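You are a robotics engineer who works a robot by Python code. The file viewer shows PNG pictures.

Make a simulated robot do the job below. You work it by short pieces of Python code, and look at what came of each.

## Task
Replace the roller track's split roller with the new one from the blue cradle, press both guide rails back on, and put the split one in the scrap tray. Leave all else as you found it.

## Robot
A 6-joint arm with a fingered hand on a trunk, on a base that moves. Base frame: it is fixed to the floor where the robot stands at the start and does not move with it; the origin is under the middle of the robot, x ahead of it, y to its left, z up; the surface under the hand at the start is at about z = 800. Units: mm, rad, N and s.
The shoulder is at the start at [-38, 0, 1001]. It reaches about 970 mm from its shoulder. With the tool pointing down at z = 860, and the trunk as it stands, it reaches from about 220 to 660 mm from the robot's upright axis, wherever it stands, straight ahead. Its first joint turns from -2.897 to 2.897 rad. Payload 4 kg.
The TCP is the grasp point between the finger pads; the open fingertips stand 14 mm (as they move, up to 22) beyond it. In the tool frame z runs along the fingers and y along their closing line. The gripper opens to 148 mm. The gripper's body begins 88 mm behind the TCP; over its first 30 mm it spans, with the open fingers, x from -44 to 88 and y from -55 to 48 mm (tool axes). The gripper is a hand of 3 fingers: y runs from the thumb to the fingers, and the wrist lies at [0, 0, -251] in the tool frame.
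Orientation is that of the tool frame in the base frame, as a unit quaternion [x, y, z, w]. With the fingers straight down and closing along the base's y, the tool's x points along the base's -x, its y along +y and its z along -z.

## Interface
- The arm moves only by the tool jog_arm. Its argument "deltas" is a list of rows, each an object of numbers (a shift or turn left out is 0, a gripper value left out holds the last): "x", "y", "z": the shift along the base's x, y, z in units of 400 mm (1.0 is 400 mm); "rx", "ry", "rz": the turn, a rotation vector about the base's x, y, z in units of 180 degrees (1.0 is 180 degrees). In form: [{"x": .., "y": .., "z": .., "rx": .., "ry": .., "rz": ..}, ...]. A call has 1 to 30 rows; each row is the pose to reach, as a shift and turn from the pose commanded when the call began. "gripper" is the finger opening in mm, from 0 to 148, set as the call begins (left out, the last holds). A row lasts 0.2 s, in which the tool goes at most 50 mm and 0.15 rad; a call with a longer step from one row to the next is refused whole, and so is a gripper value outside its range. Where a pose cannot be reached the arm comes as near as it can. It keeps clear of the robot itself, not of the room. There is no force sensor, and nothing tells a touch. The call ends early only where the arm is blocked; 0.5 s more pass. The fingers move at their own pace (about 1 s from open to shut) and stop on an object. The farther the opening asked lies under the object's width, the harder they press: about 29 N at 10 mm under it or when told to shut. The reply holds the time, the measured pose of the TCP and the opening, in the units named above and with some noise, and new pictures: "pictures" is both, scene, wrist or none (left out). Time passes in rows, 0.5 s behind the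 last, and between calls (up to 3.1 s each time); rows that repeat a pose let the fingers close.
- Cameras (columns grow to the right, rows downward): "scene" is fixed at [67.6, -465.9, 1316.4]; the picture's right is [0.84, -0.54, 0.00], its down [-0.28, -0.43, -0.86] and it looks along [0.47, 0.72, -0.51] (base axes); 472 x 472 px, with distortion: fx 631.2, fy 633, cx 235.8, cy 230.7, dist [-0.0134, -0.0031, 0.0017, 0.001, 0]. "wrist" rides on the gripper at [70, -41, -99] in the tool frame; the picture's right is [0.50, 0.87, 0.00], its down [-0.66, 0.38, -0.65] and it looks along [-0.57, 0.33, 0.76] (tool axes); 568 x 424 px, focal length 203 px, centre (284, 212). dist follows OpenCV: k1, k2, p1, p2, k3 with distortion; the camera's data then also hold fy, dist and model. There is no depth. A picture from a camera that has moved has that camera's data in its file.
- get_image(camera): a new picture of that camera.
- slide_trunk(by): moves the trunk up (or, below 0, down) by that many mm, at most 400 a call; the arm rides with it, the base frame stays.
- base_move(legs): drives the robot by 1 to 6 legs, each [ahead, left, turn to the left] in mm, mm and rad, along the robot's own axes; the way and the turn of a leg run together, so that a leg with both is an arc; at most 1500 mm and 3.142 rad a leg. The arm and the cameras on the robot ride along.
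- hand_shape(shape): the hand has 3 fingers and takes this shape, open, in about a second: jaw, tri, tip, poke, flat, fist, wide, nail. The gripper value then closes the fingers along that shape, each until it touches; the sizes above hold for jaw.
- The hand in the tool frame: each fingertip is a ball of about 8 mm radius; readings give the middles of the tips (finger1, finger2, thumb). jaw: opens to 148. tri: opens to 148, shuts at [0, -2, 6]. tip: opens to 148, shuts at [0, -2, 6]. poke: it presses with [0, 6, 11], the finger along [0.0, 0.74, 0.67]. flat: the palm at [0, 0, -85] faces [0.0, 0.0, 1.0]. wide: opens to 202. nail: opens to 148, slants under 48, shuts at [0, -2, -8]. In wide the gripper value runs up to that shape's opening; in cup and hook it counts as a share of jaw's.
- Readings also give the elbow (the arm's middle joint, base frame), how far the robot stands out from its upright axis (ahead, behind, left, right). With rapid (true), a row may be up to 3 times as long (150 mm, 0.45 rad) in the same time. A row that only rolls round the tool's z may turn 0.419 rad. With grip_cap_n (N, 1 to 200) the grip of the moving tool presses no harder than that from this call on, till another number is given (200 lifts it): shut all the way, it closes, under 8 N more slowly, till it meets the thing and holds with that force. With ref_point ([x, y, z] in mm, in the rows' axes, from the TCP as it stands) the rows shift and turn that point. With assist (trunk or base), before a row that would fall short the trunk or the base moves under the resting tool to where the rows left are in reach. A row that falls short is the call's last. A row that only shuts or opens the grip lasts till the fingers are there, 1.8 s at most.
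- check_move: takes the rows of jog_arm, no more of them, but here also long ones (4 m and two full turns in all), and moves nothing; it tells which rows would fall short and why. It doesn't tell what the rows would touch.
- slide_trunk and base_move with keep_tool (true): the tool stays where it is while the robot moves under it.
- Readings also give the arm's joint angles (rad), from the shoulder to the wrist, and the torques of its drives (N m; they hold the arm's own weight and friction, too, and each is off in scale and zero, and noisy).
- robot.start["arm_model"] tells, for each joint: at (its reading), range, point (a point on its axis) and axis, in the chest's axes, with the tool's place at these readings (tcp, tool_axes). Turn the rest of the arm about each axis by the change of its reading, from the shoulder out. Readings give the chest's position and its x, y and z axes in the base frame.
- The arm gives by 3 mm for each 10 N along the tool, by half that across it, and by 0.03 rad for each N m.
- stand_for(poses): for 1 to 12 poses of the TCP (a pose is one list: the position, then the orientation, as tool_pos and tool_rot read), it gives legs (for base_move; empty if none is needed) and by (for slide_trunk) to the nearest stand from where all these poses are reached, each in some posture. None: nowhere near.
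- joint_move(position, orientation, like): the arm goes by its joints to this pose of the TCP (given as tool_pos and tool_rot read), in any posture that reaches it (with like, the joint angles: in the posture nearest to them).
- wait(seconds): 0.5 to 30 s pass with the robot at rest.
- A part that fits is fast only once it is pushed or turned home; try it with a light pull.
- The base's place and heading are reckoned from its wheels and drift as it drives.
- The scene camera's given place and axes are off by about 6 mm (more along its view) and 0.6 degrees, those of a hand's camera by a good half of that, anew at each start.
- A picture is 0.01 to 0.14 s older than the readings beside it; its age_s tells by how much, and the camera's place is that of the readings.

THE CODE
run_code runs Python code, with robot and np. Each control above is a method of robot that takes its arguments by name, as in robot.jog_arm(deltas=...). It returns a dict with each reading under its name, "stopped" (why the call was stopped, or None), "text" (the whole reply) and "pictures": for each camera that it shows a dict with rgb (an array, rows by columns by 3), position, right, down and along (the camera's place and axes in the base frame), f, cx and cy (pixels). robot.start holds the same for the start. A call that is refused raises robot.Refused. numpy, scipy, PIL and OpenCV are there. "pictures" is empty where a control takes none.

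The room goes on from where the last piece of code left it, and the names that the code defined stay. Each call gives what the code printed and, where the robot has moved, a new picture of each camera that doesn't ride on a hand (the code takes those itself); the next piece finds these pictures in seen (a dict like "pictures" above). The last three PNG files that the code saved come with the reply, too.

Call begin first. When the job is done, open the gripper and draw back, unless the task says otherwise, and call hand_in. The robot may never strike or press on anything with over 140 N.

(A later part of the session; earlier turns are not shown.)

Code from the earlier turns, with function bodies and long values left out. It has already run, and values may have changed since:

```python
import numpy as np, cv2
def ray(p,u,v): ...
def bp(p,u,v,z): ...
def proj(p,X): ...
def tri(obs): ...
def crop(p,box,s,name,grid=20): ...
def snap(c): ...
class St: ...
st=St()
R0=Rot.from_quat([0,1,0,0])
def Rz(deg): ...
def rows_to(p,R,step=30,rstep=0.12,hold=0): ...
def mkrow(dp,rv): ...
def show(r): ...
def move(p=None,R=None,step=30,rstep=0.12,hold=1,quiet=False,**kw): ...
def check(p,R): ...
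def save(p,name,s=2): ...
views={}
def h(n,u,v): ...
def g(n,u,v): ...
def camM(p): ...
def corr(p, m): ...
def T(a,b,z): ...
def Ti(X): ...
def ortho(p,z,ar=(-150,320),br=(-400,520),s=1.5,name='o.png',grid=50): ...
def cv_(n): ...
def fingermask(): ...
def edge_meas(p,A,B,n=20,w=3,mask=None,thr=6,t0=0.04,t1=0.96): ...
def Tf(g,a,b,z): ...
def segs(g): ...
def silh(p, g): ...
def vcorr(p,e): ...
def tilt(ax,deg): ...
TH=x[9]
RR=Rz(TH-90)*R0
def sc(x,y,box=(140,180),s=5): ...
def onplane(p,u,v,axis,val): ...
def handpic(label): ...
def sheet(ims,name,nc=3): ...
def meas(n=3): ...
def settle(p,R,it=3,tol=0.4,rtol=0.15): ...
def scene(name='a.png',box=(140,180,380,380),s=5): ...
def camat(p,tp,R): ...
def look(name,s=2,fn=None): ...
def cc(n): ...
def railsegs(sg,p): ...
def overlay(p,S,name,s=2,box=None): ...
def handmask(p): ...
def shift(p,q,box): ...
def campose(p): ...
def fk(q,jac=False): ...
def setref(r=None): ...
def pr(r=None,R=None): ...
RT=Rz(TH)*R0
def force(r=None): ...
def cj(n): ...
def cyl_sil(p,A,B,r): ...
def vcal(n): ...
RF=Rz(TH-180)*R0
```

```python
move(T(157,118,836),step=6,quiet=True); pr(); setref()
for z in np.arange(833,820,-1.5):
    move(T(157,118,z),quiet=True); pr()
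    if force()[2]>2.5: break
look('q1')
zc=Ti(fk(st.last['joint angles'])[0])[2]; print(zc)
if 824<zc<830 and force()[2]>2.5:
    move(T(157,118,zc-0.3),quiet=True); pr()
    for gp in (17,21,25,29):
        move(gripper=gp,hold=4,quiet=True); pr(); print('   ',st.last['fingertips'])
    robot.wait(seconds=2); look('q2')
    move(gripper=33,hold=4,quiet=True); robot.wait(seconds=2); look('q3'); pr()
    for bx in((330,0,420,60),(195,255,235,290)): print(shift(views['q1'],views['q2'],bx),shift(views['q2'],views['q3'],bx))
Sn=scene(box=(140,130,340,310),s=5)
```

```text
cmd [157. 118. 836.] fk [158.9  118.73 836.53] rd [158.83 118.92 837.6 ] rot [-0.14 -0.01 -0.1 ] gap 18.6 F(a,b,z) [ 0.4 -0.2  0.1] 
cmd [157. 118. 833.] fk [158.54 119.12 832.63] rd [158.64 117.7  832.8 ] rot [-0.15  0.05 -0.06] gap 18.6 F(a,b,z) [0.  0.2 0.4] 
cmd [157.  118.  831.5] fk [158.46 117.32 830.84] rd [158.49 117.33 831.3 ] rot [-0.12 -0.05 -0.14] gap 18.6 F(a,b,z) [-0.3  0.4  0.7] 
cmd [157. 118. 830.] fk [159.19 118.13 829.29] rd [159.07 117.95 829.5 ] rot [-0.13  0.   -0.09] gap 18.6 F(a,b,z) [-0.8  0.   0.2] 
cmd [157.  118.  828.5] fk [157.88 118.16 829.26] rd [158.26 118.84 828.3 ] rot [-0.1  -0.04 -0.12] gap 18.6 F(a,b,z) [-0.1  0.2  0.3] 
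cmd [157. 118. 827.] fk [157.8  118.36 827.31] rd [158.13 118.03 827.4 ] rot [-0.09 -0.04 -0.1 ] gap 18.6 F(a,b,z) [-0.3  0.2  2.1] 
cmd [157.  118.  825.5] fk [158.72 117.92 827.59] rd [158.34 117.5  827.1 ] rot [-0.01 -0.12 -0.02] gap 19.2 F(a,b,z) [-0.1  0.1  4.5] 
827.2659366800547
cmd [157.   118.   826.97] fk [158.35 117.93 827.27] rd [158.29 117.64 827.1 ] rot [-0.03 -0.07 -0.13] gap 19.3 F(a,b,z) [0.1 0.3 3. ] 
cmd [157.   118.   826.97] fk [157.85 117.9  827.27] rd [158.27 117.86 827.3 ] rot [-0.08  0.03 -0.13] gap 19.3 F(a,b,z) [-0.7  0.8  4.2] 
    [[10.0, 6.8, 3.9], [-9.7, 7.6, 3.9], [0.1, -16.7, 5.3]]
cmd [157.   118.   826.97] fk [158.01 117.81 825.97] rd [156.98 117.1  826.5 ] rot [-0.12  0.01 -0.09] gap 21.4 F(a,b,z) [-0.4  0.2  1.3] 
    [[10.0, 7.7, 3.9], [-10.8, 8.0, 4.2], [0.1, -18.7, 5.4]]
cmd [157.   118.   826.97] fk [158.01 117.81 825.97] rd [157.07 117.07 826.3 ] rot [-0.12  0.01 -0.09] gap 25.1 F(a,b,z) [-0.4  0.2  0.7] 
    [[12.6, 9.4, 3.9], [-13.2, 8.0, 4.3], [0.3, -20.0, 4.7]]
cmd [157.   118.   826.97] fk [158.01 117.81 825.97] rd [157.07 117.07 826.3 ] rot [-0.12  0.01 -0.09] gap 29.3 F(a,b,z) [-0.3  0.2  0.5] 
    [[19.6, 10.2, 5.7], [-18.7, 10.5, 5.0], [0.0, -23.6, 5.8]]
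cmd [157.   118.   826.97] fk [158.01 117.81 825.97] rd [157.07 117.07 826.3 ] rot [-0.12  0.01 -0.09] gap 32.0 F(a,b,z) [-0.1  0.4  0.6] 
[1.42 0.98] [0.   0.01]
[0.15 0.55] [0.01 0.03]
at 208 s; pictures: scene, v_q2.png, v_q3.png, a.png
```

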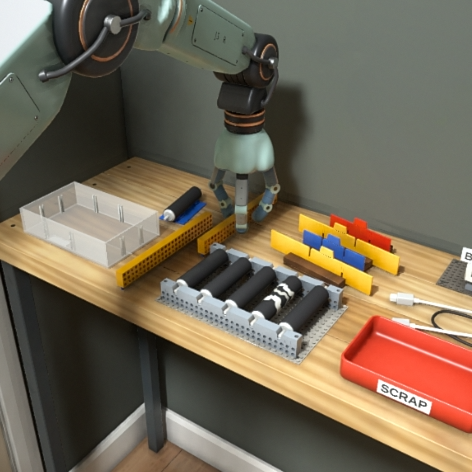

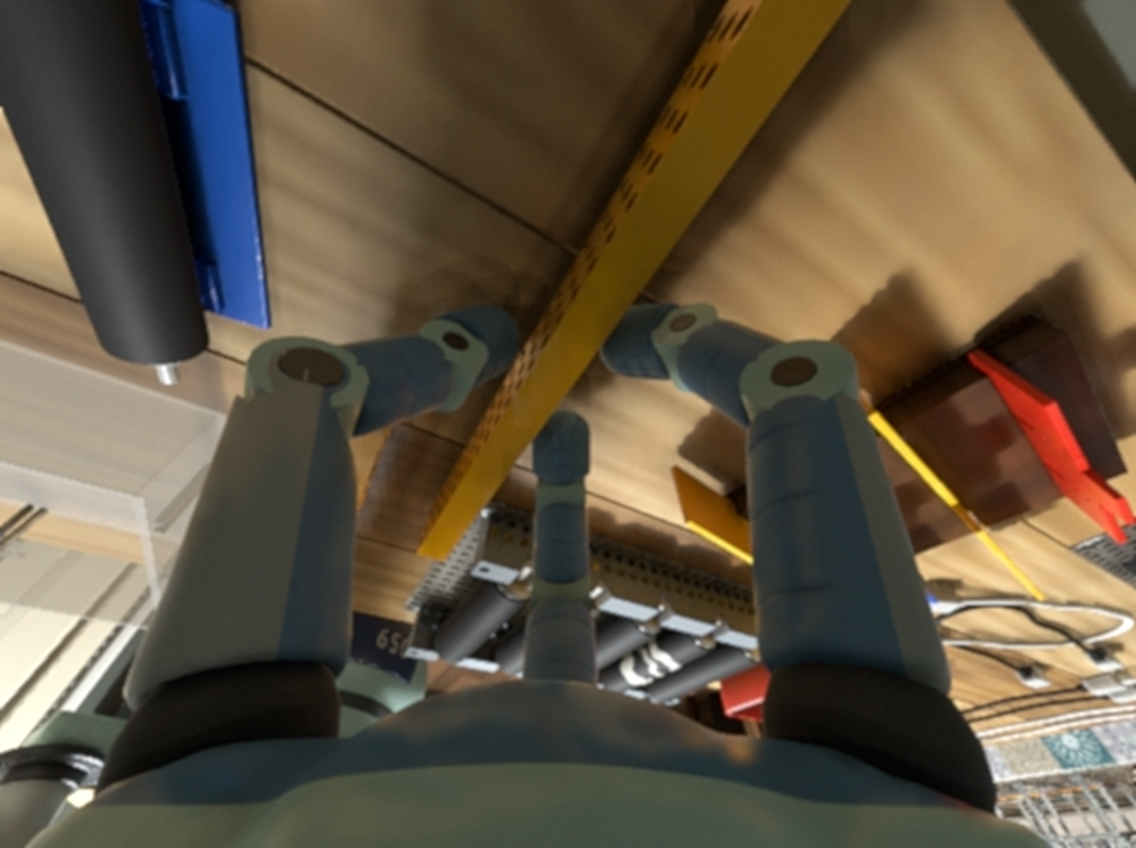

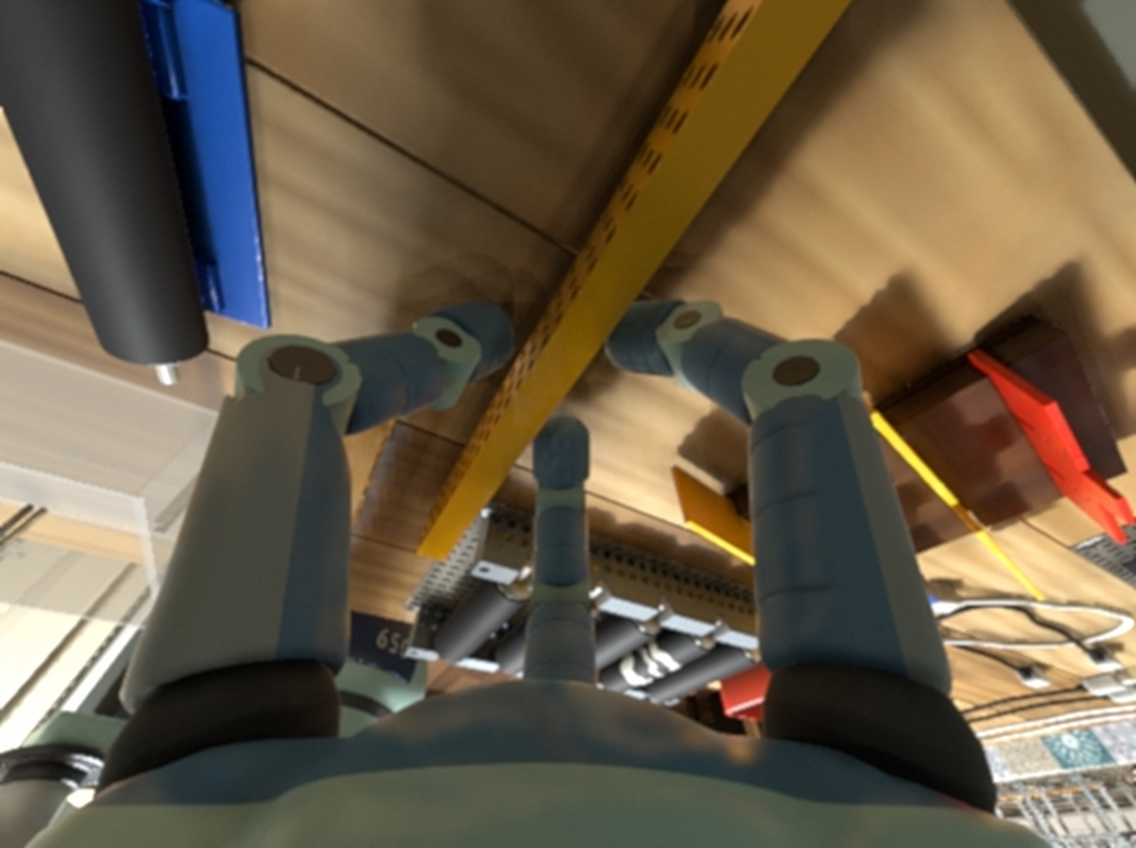

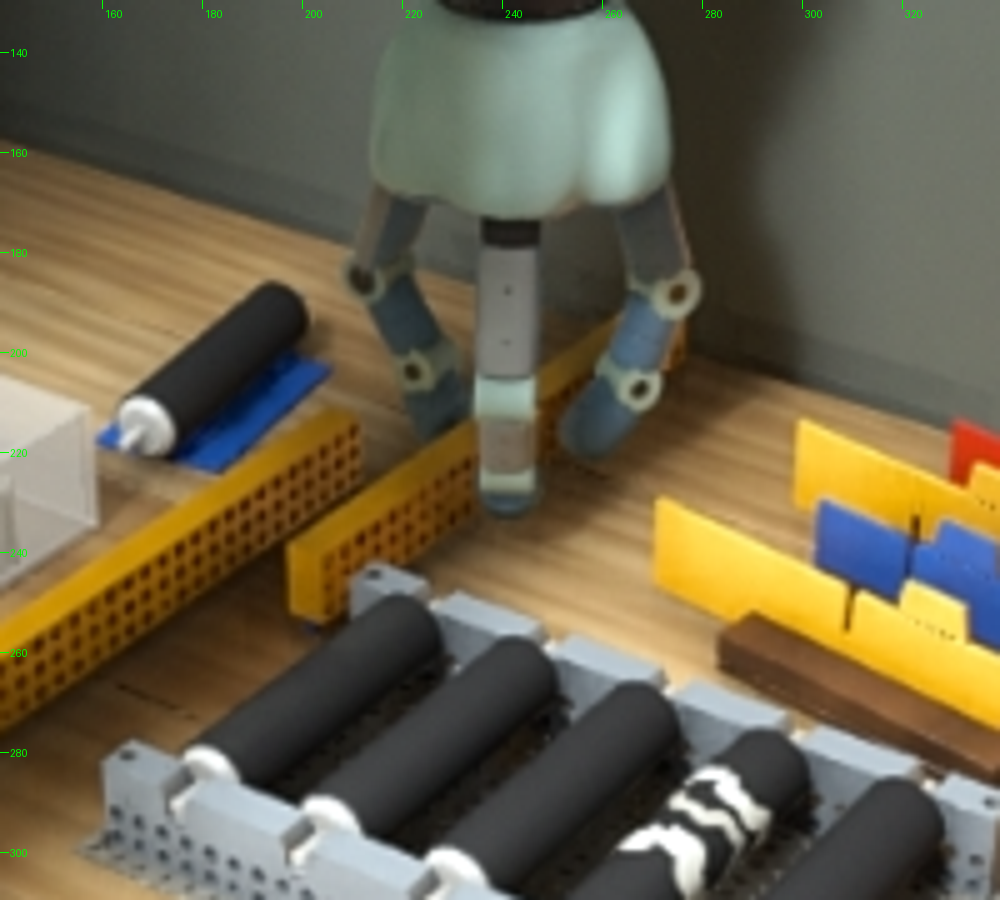

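```python
move(gripper=46,hold=4,quiet=True); look('q4',fn='w.png')
move(T(157,118,860),step=5,quiet=True); look('q5',fn='w.png')
move(T(140,110,915),quiet=True)
move(T(60,40,915),RR,quiet=True)
move(T(0,-34,900),RT,quiet=True,gripper=42); move(hold=3,quiet=True); pr(); print(st.last['fingertips'])
look('r0'); Sn=scene(box=(220,170,380,370),s=6)
```

```text
cmd [ -0. -34. 900.] fk [ -0.12 -33.35 899.57] rd [  0.6  -34.53 899.8 ] rot [0.11 0.24 0.01] gap 41.3 F(a,b,z) [-5.   4.1 13.2] 
[[25.0, 14.6, 6.5], [-25.2, 13.8, 6.4], [0.1, -29.3, 5.9]]
at 221 s; pictures: scene, w.png, v_r0.png, a.png
```

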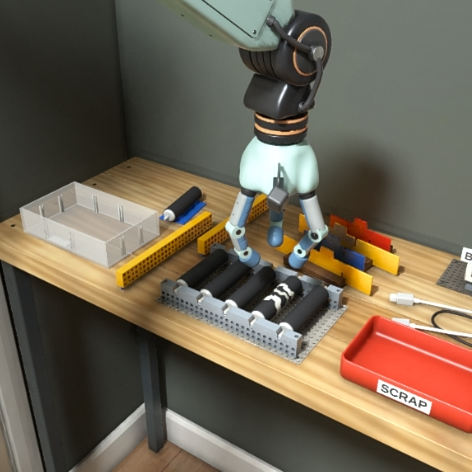

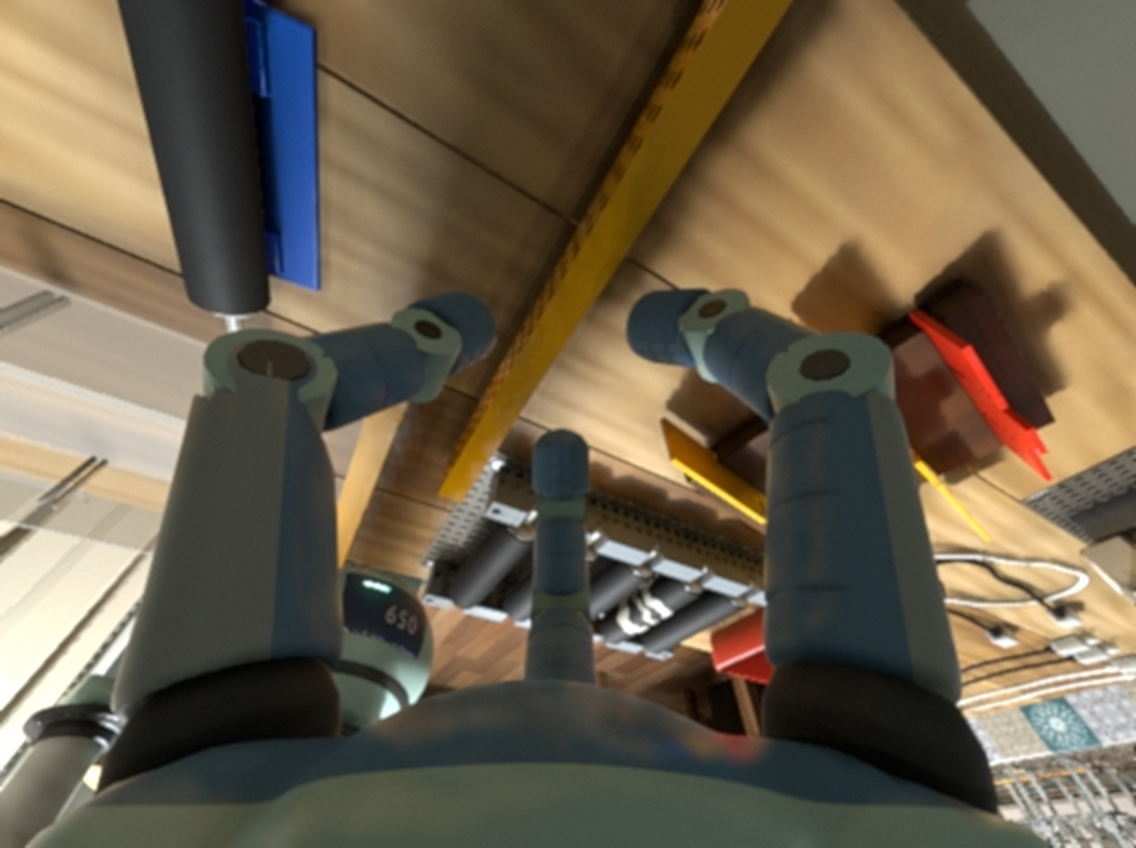

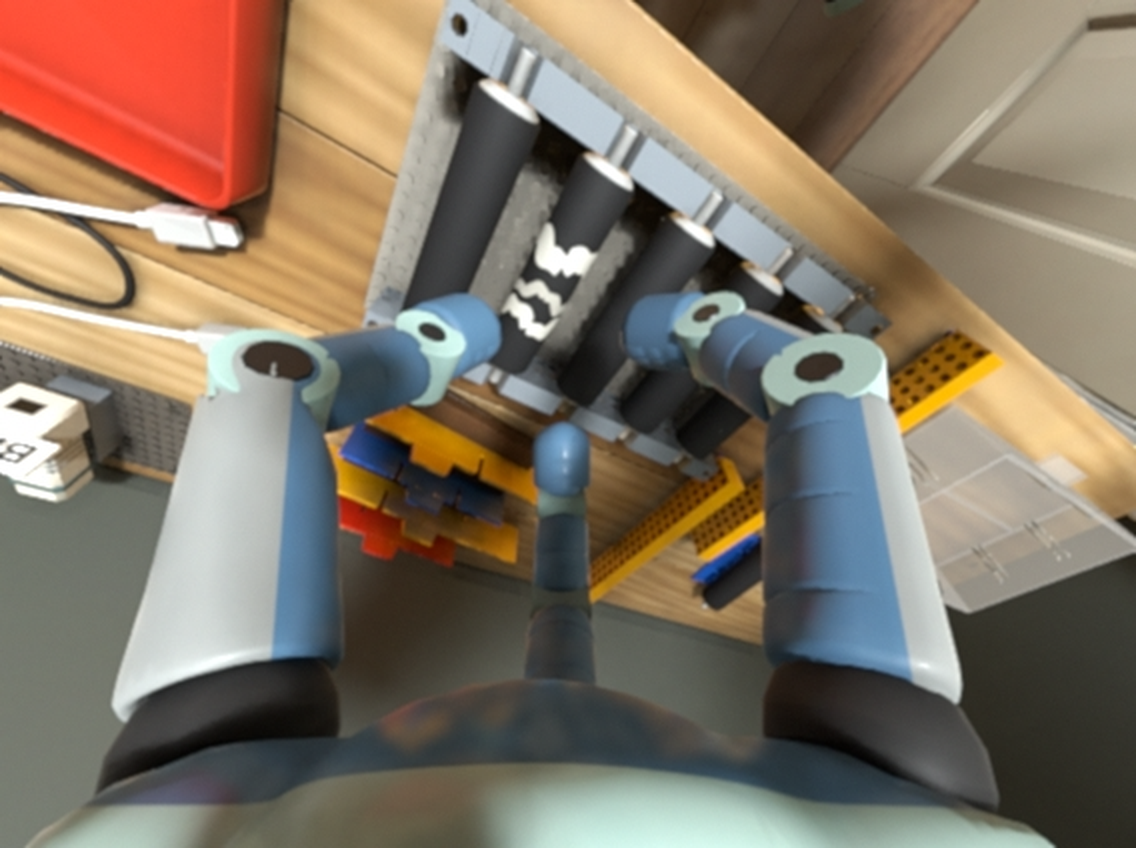

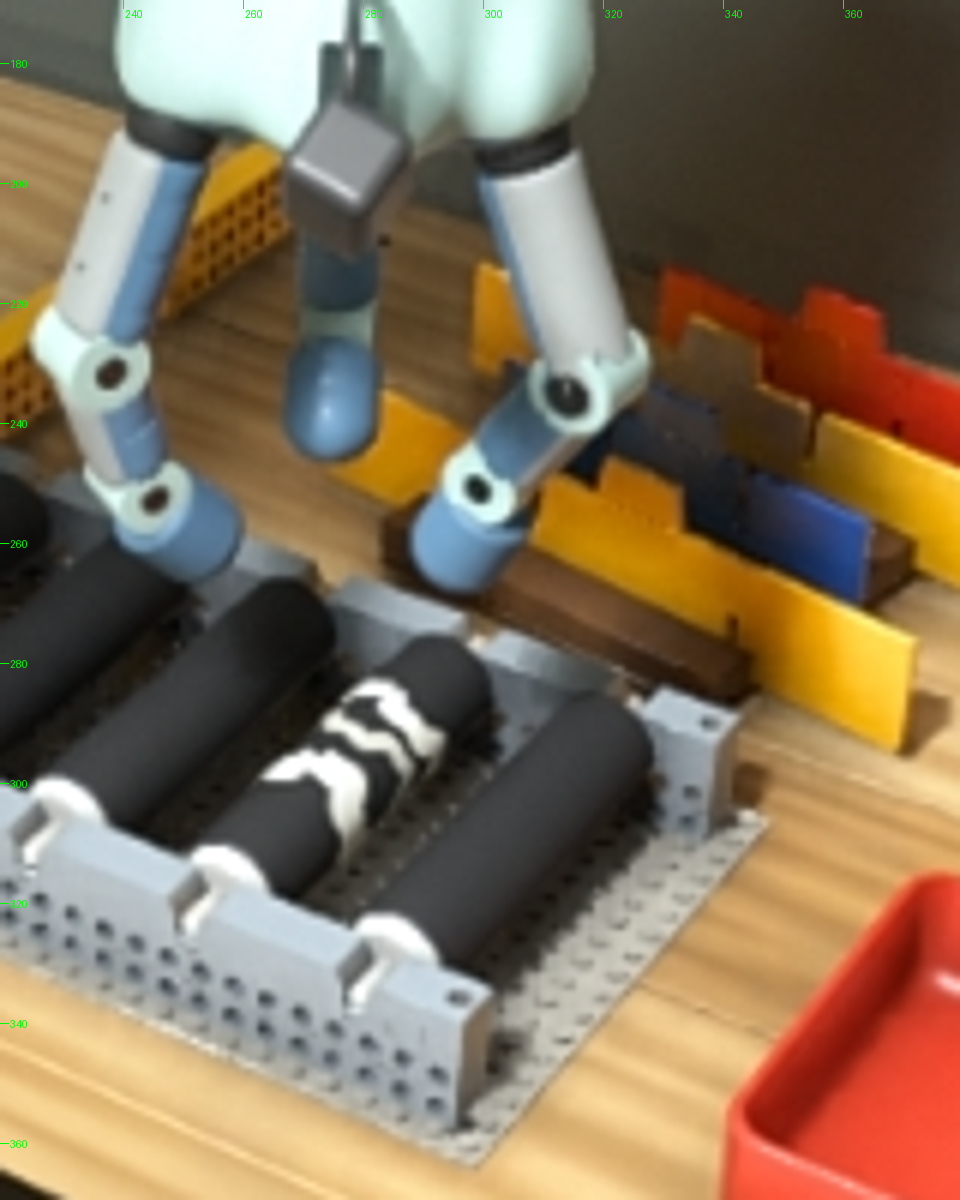

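```python
p=cj('r0'); tp=p['tp']
for nm,w,s_ in (('thumb distal',(432,331),(478,488)),('thumb mid',(277,358),(566,396)),('f1 distal',(706,313),(155,500)),('f1 mid',(819,366),(111,371))):
    o,d=ray(p,(w[0]-.5)/2,(w[1]-.5)/2); o=RT.inv().apply(o-tp); d=RT.inv().apply(d)
    out=[]
    rad=np.array([0,-1,0.]) if 'thumb' in nm else np.array([.866,.5,0]); n=np.array([1.,0,0]) if 'thumb' in nm else np.array([.5,-.866,0])
    for hw in (9,10,11):
        X=o+d*(hw-o@n)/(d@n); out.append((round(X@rad,1),round(X[2],1)))
    o2,d2=ray(Sn,*sc(*s_,box=(220,170),s=6)); o2=RT.inv().apply(o2-tp); d2=RT.inv().apply(d2)
    X=o2+d2*(10-o2@n)/(d2@n)
    print(nm,out,'scene',X@rad,X[2])
crop(views['r0'],(90,120,460,280),3,'a.png')
```

```text
thumb distal [(np.float64(38.9), np.float64(-15.0)), (np.float64(38.8), np.float64(-16.6)), (np.float64(38.7), np.float64(-18.2))] scene 39.82437221799751 -14.463626011190343
thumb mid [(np.float64(58.2), np.float64(-42.4)), (np.float64(57.7), np.float64(-43.4)), (np.float64(57.3), np.float64(-44.5))] scene 57.6037258719731 -41.79277715807717
f1 distal [(np.float64(45.0), np.float64(-12.3)), (np.float64(44.9), np.float64(-14.0)), (np.float64(44.7), np.float64(-15.7))] scene 46.45969462291633 -10.382941893717657
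f1 mid [(np.float64(55.9), np.float64(-43.4)), (np.float64(55.6), np.float64(-44.5)), (np.float64(55.2), np.float64(-45.6))] scene 56.66596423717917 -42.87047801242278
at 221 s; pictures: a.png
```

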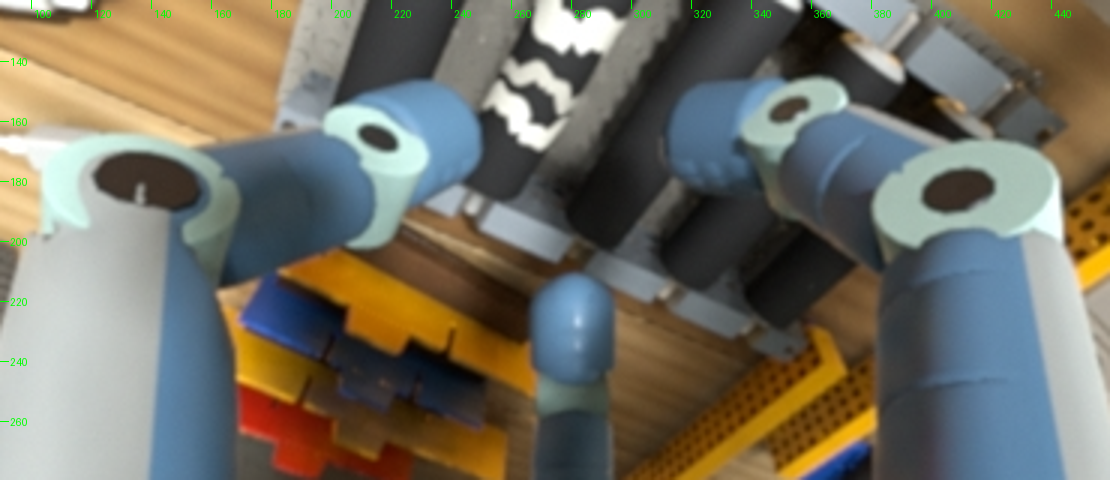

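```python
move(T(0,-34,860),RT,quiet=True,gripper=38,hold=4); pr(); print(st.last['fingertips'])
move(T(0,-34,848),RT,quiet=True,step=5); setref(); pr(); look('r1')
for z in np.arange(845,829,-2):
    move(T(0,-34,z),quiet=True); pr(); print('    ',st.last['fingertips'])
    if force()[2]>2.5: break
look('r2'); Sn=scene(box=(220,210,380,370),s=6)
```

```text
cmd [ -0. -34. 860.] fk [  0.24 -32.38 860.06] rd [ -0.34 -33.16 860.5 ] rot [0.12 0.18 0.03] gap 37.7 F(a,b,z) [-3.7  3.4 12.2] 
[[23.3, 11.9, 6.3], [-23.7, 13.7, 6.0], [0.3, -28.0, 5.6]]
cmd [ -0. -34. 848.] fk [  1.07 -33.46 848.31] rd [  0.48 -32.75 848.7 ] rot [0.1  0.07 0.11] gap 37.7 F(a,b,z) [ 0.  0. -0.] 
cmd [ -0. -34. 845.] fk [ -0.08 -32.99 844.12] rd [  0.42 -33.15 845.  ] rot [0.08 0.3  0.12] gap 37.7 F(a,b,z) [ 0.4 -0.1 -0.7] 
     [[23.3, 11.9, 6.3], [-23.7, 13.7, 6.0], [0.3, -28.0, 5.6]]
cmd [ -0. -34. 843.] fk [  0.01 -32.95 842.3 ] rd [  1.26 -33.73 841.1 ] rot [0.08 0.3  0.13] gap 37.7 F(a,b,z) [ 0.6  0.  -0.8] 
     [[23.3, 11.9, 6.3], [-23.7, 13.7, 6.0], [0.3, -28.0, 5.6]]
cmd [ -0. -34. 841.] fk [  0.18 -33.83 840.  ] rd [  1.11 -34.86 840.7 ] rot [0.1  0.36 0.04] gap 37.7 F(a,b,z) [ 0.3  0.3 -1.3] 
     [[23.3, 11.9, 6.3], [-23.7, 13.7, 6.0], [0.3, -28.0, 5.6]]
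cmd [ -0. -34. 839.] fk [ -0.36 -33.8  838.6 ] rd [  0.1  -34.43 838.9 ] rot [0.08 0.24 0.03] gap 37.7 F(a,b,z) [ 0.4 -0.1 -0.4] 
     [[23.3, 11.9, 6.3], [-23.7, 13.7, 6.0], [0.3, -28.0, 5.6]]
cmd [ -0. -34. 837.] fk [  0.48 -33.95 836.55] rd [ -0.54 -32.86 835.5 ] rot [0.1  0.13 0.03] gap 37.7 F(a,b,z) [ 1.1 -0.2 -1.2] 
     [[23.3, 11.9, 6.3], [-23.7, 13.7, 6.0], [0.3, -28.0, 5.6]]
cmd [ -0. -34. 835.] fk [ -0.14 -33.7  834.47] rd [  0.04 -33.54 834.9 ] rot [0.09 0.24 0.04] gap 37.7 F(a,b,z) [ 0.6 -0.  -0.3] 
     [[23.3, 11.9, 6.3], [-23.7, 13.7, 6.0], [0.3, -28.0, 5.6]]
cmd [ -0. -34. 833.] fk [  0.03 -33.71 833.44] rd [  0.15 -33.8  833.2 ] rot [0.09 0.24 0.04] gap 37.8 F(a,b,z) [ 0.5 -0.6  0.2] 
     [[24.7, 13.0, 6.5], [-23.7, 13.7, 6.0], [0.3, -28.0, 5.6]]
cmd [ -0. -34. 831.] fk [  0.49 -33.78 832.14] rd [  0.74 -34.7  831.1 ] rot [ 0.11  0.13 -0.07] gap 37.1 F(a,b,z) [ 1.6 -2.6  0.9] 
     [[22.6, 12.7, 5.7], [-23.3, 11.8, 6.2], [-0.1, -26.2, 6.0]]
at 228 s; pictures: scene, v_r1.png, v_r2.png, a.png
```

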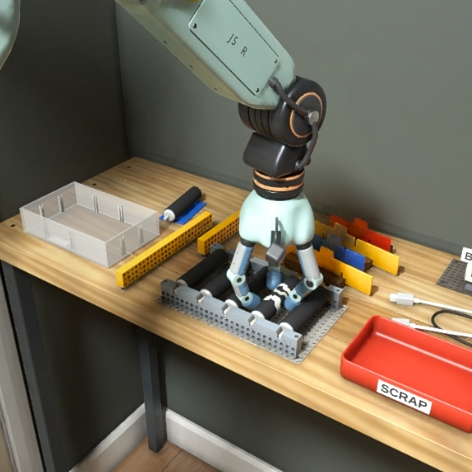

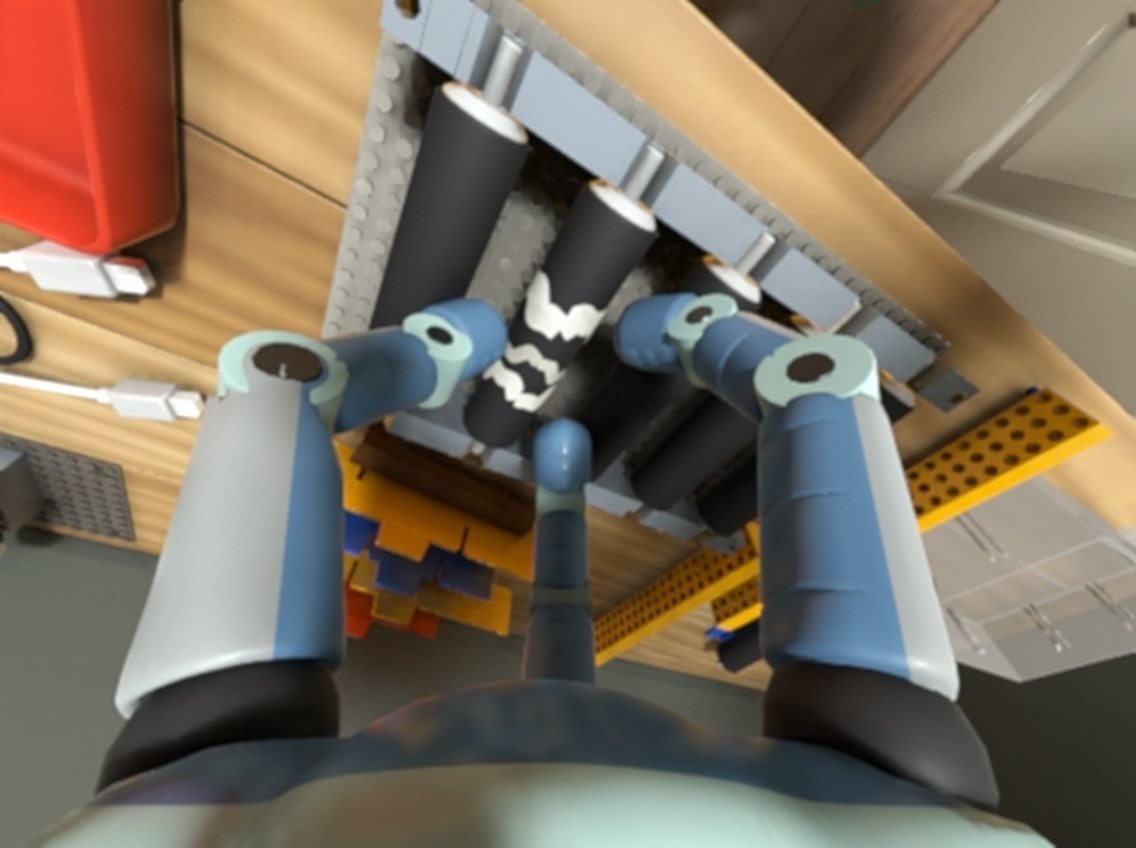

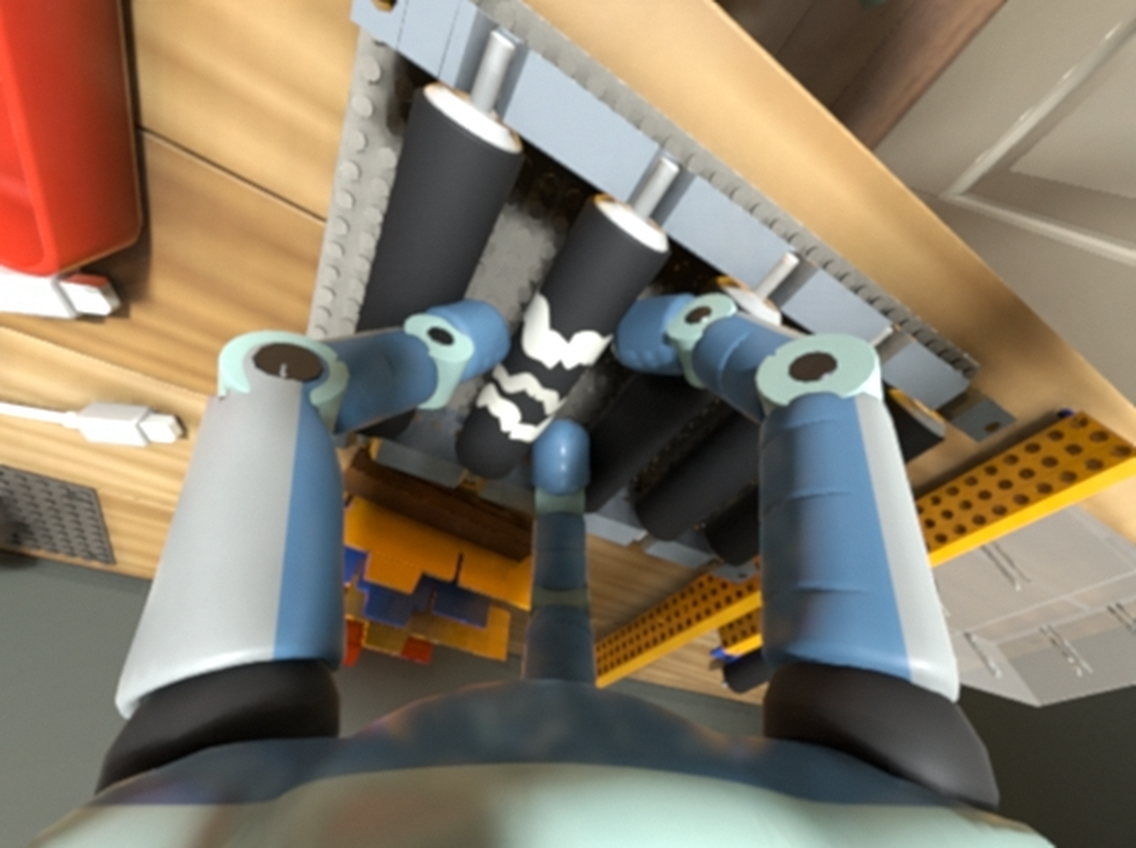

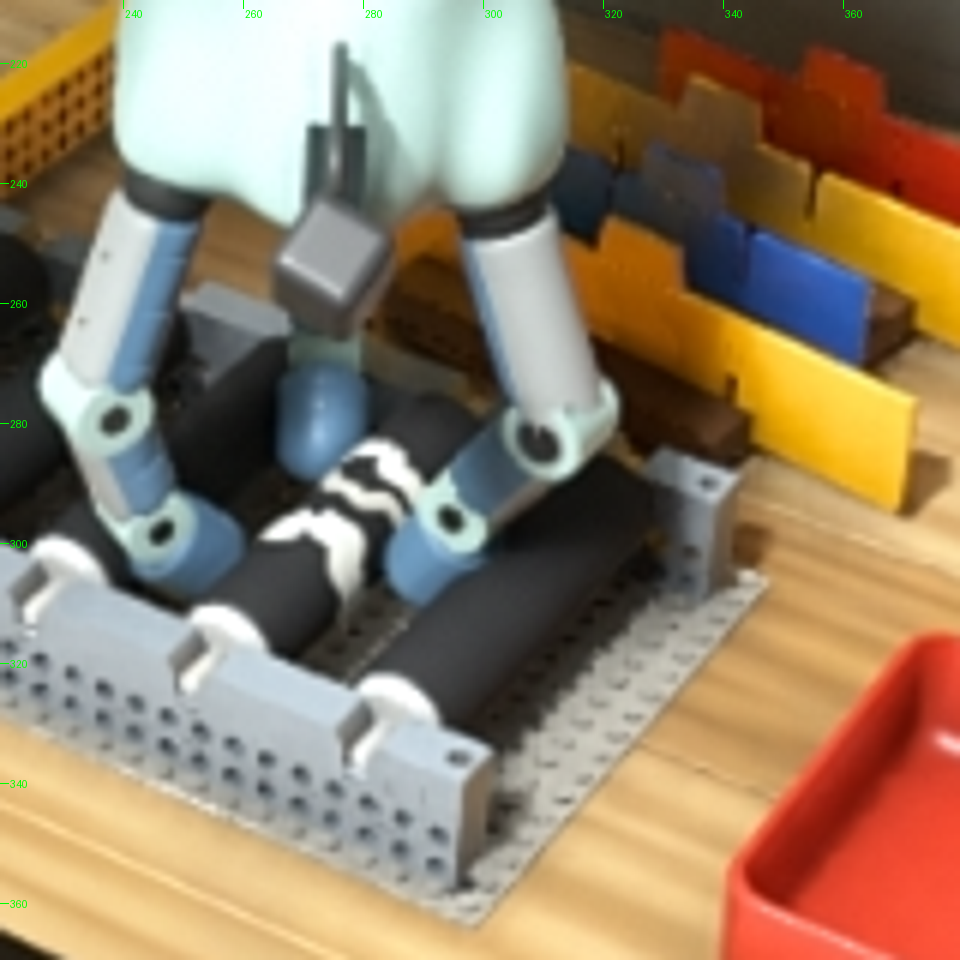

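```python
move(gripper=31,hold=5,quiet=True); pr(); print('    ',st.last['fingertips']); look('r3')
for z in (834,838,844):
    move(T(0,-34,z),quiet=True,step=2); pr(); print('    ',st.last['fingertips'])
look('r4'); Sn=scene(box=(220,210,380,370),s=6)
```

```text
cmd [ -0. -34. 831.] fk [  0.14 -32.91 831.1 ] rd [ -1.5  -33.32 831.3 ] rot [0.05 0.17 0.13] gap 32.1 F(a,b,z) [ 0.9 -1.5 -1.4] 
     [[14.2, 10.3, 3.3], [-14.0, 10.3, 2.8], [0.0, -25.8, 6.1]]
cmd [ -0. -34. 834.] fk [  0.81 -33.19 833.  ] rd [  0.98 -32.85 832.8 ] rot [0.03 0.23 0.  ] gap 32.9 F(a,b,z) [ 0.2 -1.4 -0.9] 
     [[14.0, 11.1, 3.6], [-14.7, 11.2, 3.5], [0.0, -25.8, 6.1]]
cmd [ -0. -34. 838.] fk [ -0.37 -32.66 837.6 ] rd [ -1.22 -32.67 838.5 ] rot [0.09 0.35 0.03] gap 32.9 F(a,b,z) [-0.3 -0.3 -0.7] 
     [[14.0, 11.1, 3.6], [-14.7, 11.2, 3.5], [0.0, -25.8, 6.1]]
cmd [ -0. -34. 844.] fk [  0.83 -34.34 844.14] rd [  1.26 -32.97 844.1 ] rot [0.08 0.13 0.01] gap 32.9 F(a,b,z) [-0.3  0.  -0.7] 
     [[14.0, 11.1, 3.6], [-14.7, 11.2, 3.5], [0.0, -25.8, 6.1]]
at 234 s; pictures: scene, v_r3.png, v_r4.png, a.png
```

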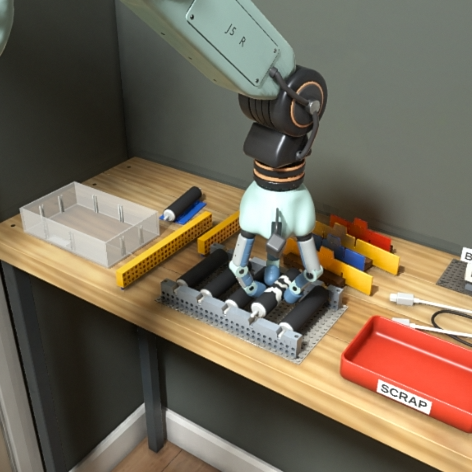

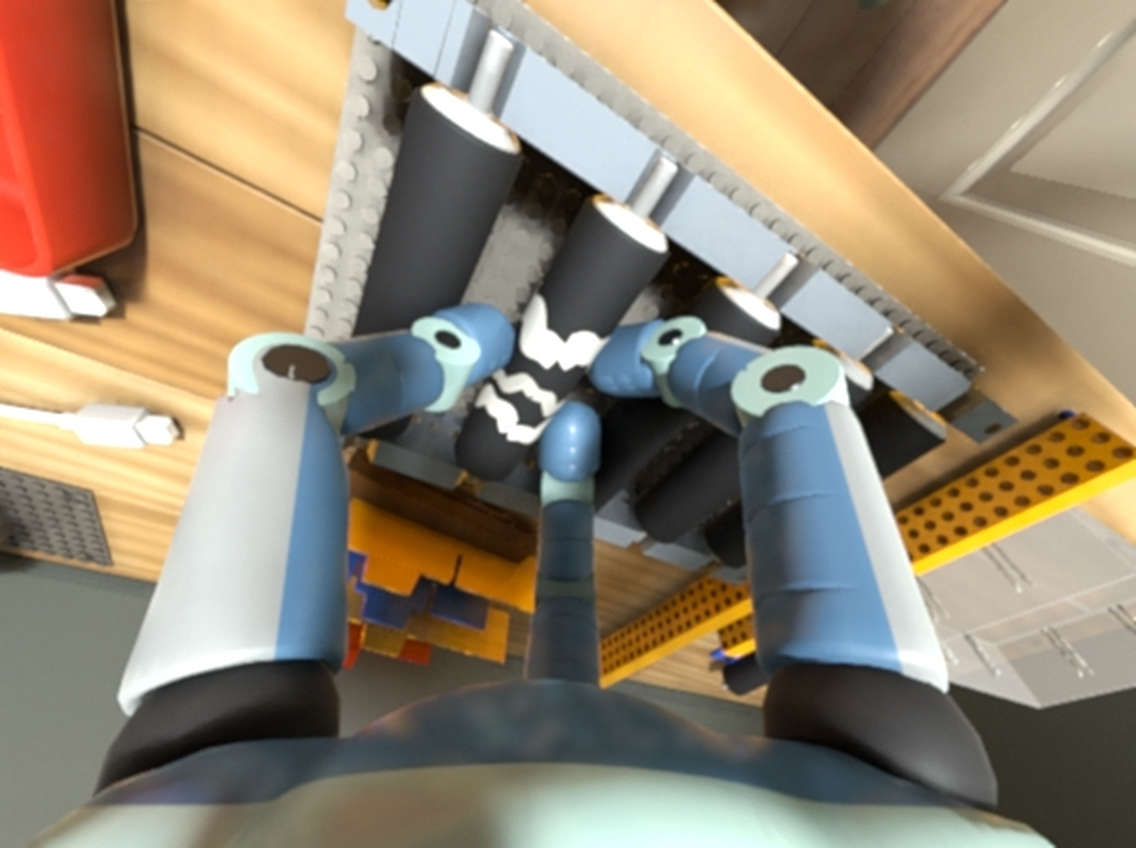

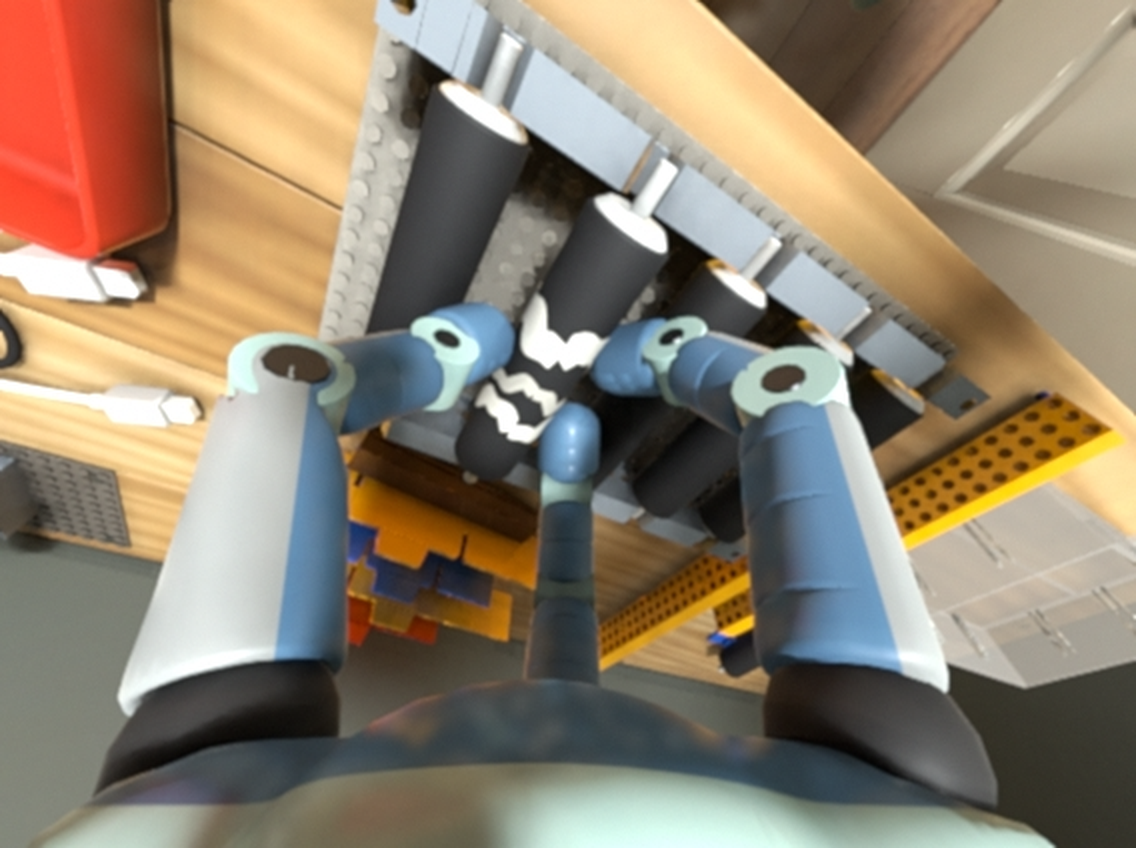

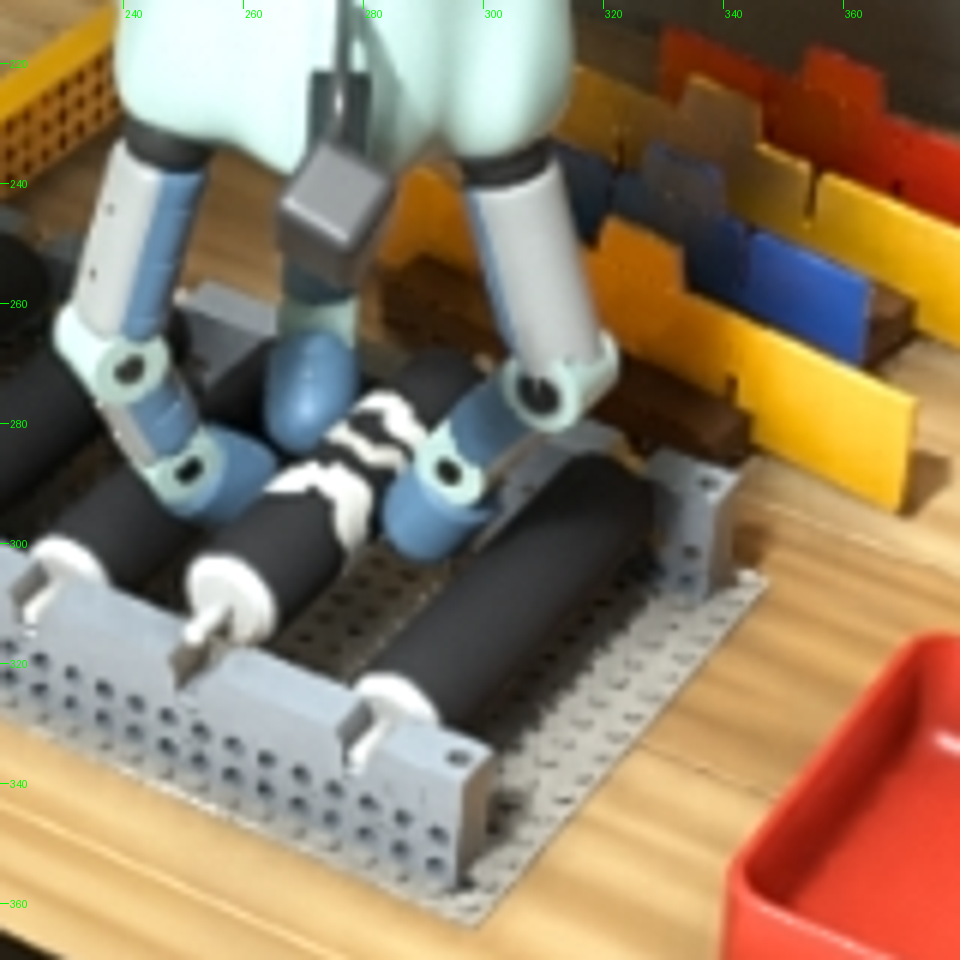

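```python
move(T(0,-34,885),quiet=True,step=8); look('r5',fn='w.png'); print(shift(views['r4'],views['r5'],(285,100,335,150)),shift(views['r4'],views['r5'],(240,170,290,225)))
print(check(T(145,326,885),RT)); print(check(T(145,326,820),RT))
```

```text
[ 0.21 -0.23] [-0.01 -0.01]
every row is in reach
fingertips at the last pose, as now bent (base frame): [[446.0, 455.0, 882.0], [472.0, 466.0, 882.0], [473.0, 427.0, 879.0]]
every row is in reach
fingertips at the last pose, as now bent (base frame): [[446.0, 455.0, 817.0], [472.0, 466.0, 817.0], [473.0, 427.0, 814.0]]
at 236 s; pictures: scene, w.png
```

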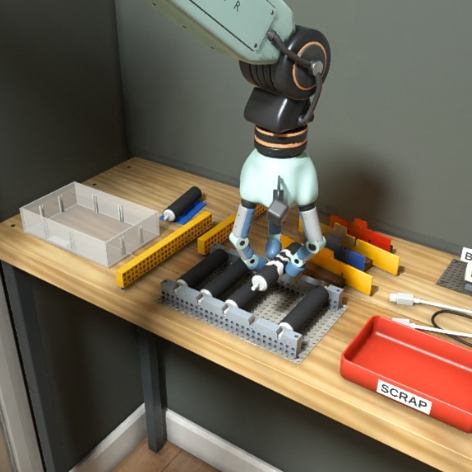

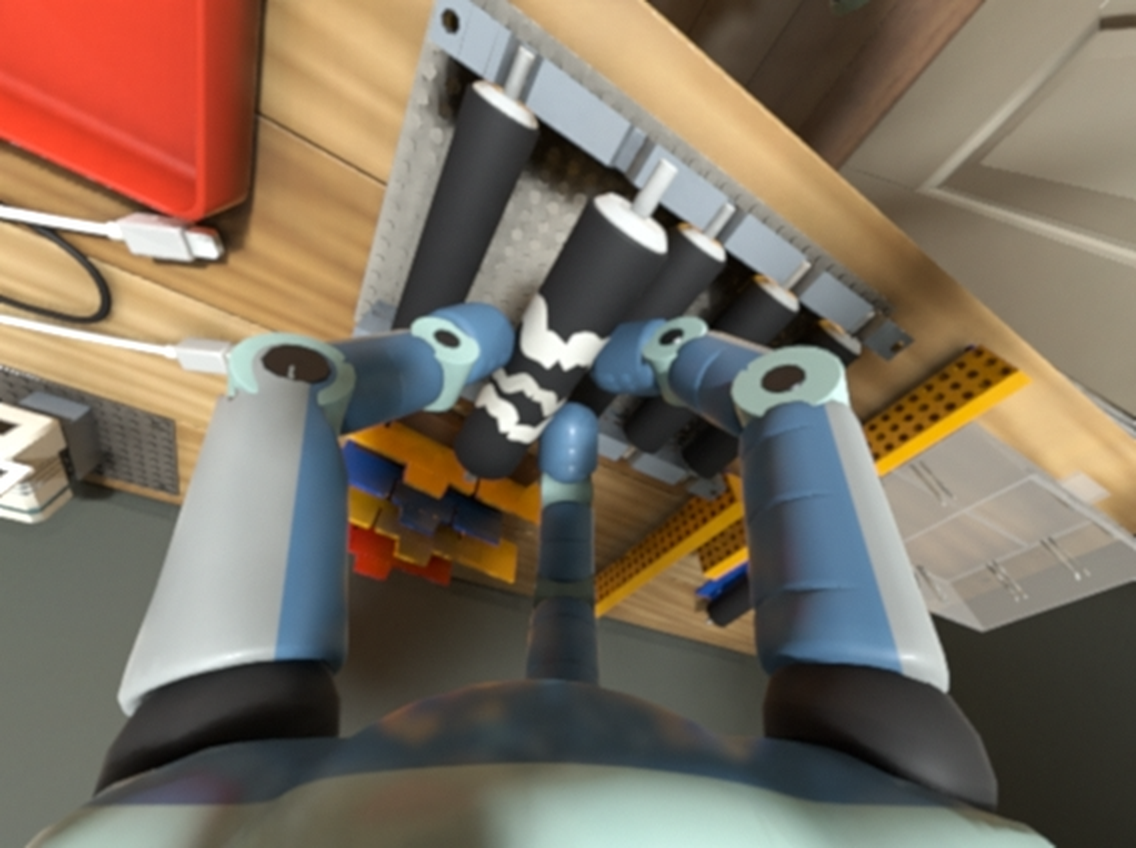

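```python
move(T(20,20,895),quiet=True,step=20,hold=0)
move(T(148,220,895),quiet=True,step=25,hold=0)
move(T(148,326,890),quiet=True,step=20); pr()
move(T(148,326,850),quiet=True,step=10); pr(); look('s0')
Sn=scene(box=(60,110,260,290),s=5)
```

```text
cmd [148. 326. 890.] fk [149.65 325.26 889.52] rd [150.88 323.83 889.4 ] rot [0.03 0.24 0.07] gap 32.8 F(a,b,z) [  4.8  -0.1 -10.8] 
cmd [148. 326. 850.] fk [149.43 324.58 850.16] rd [149.71 324.66 849.9 ] rot [ 0.06  0.21 -0.01] gap 32.8 F(a,b,z) [  4.8  -0.5 -11.4]
at 242 s; pictures: scene, v_s0.png, a.png
```

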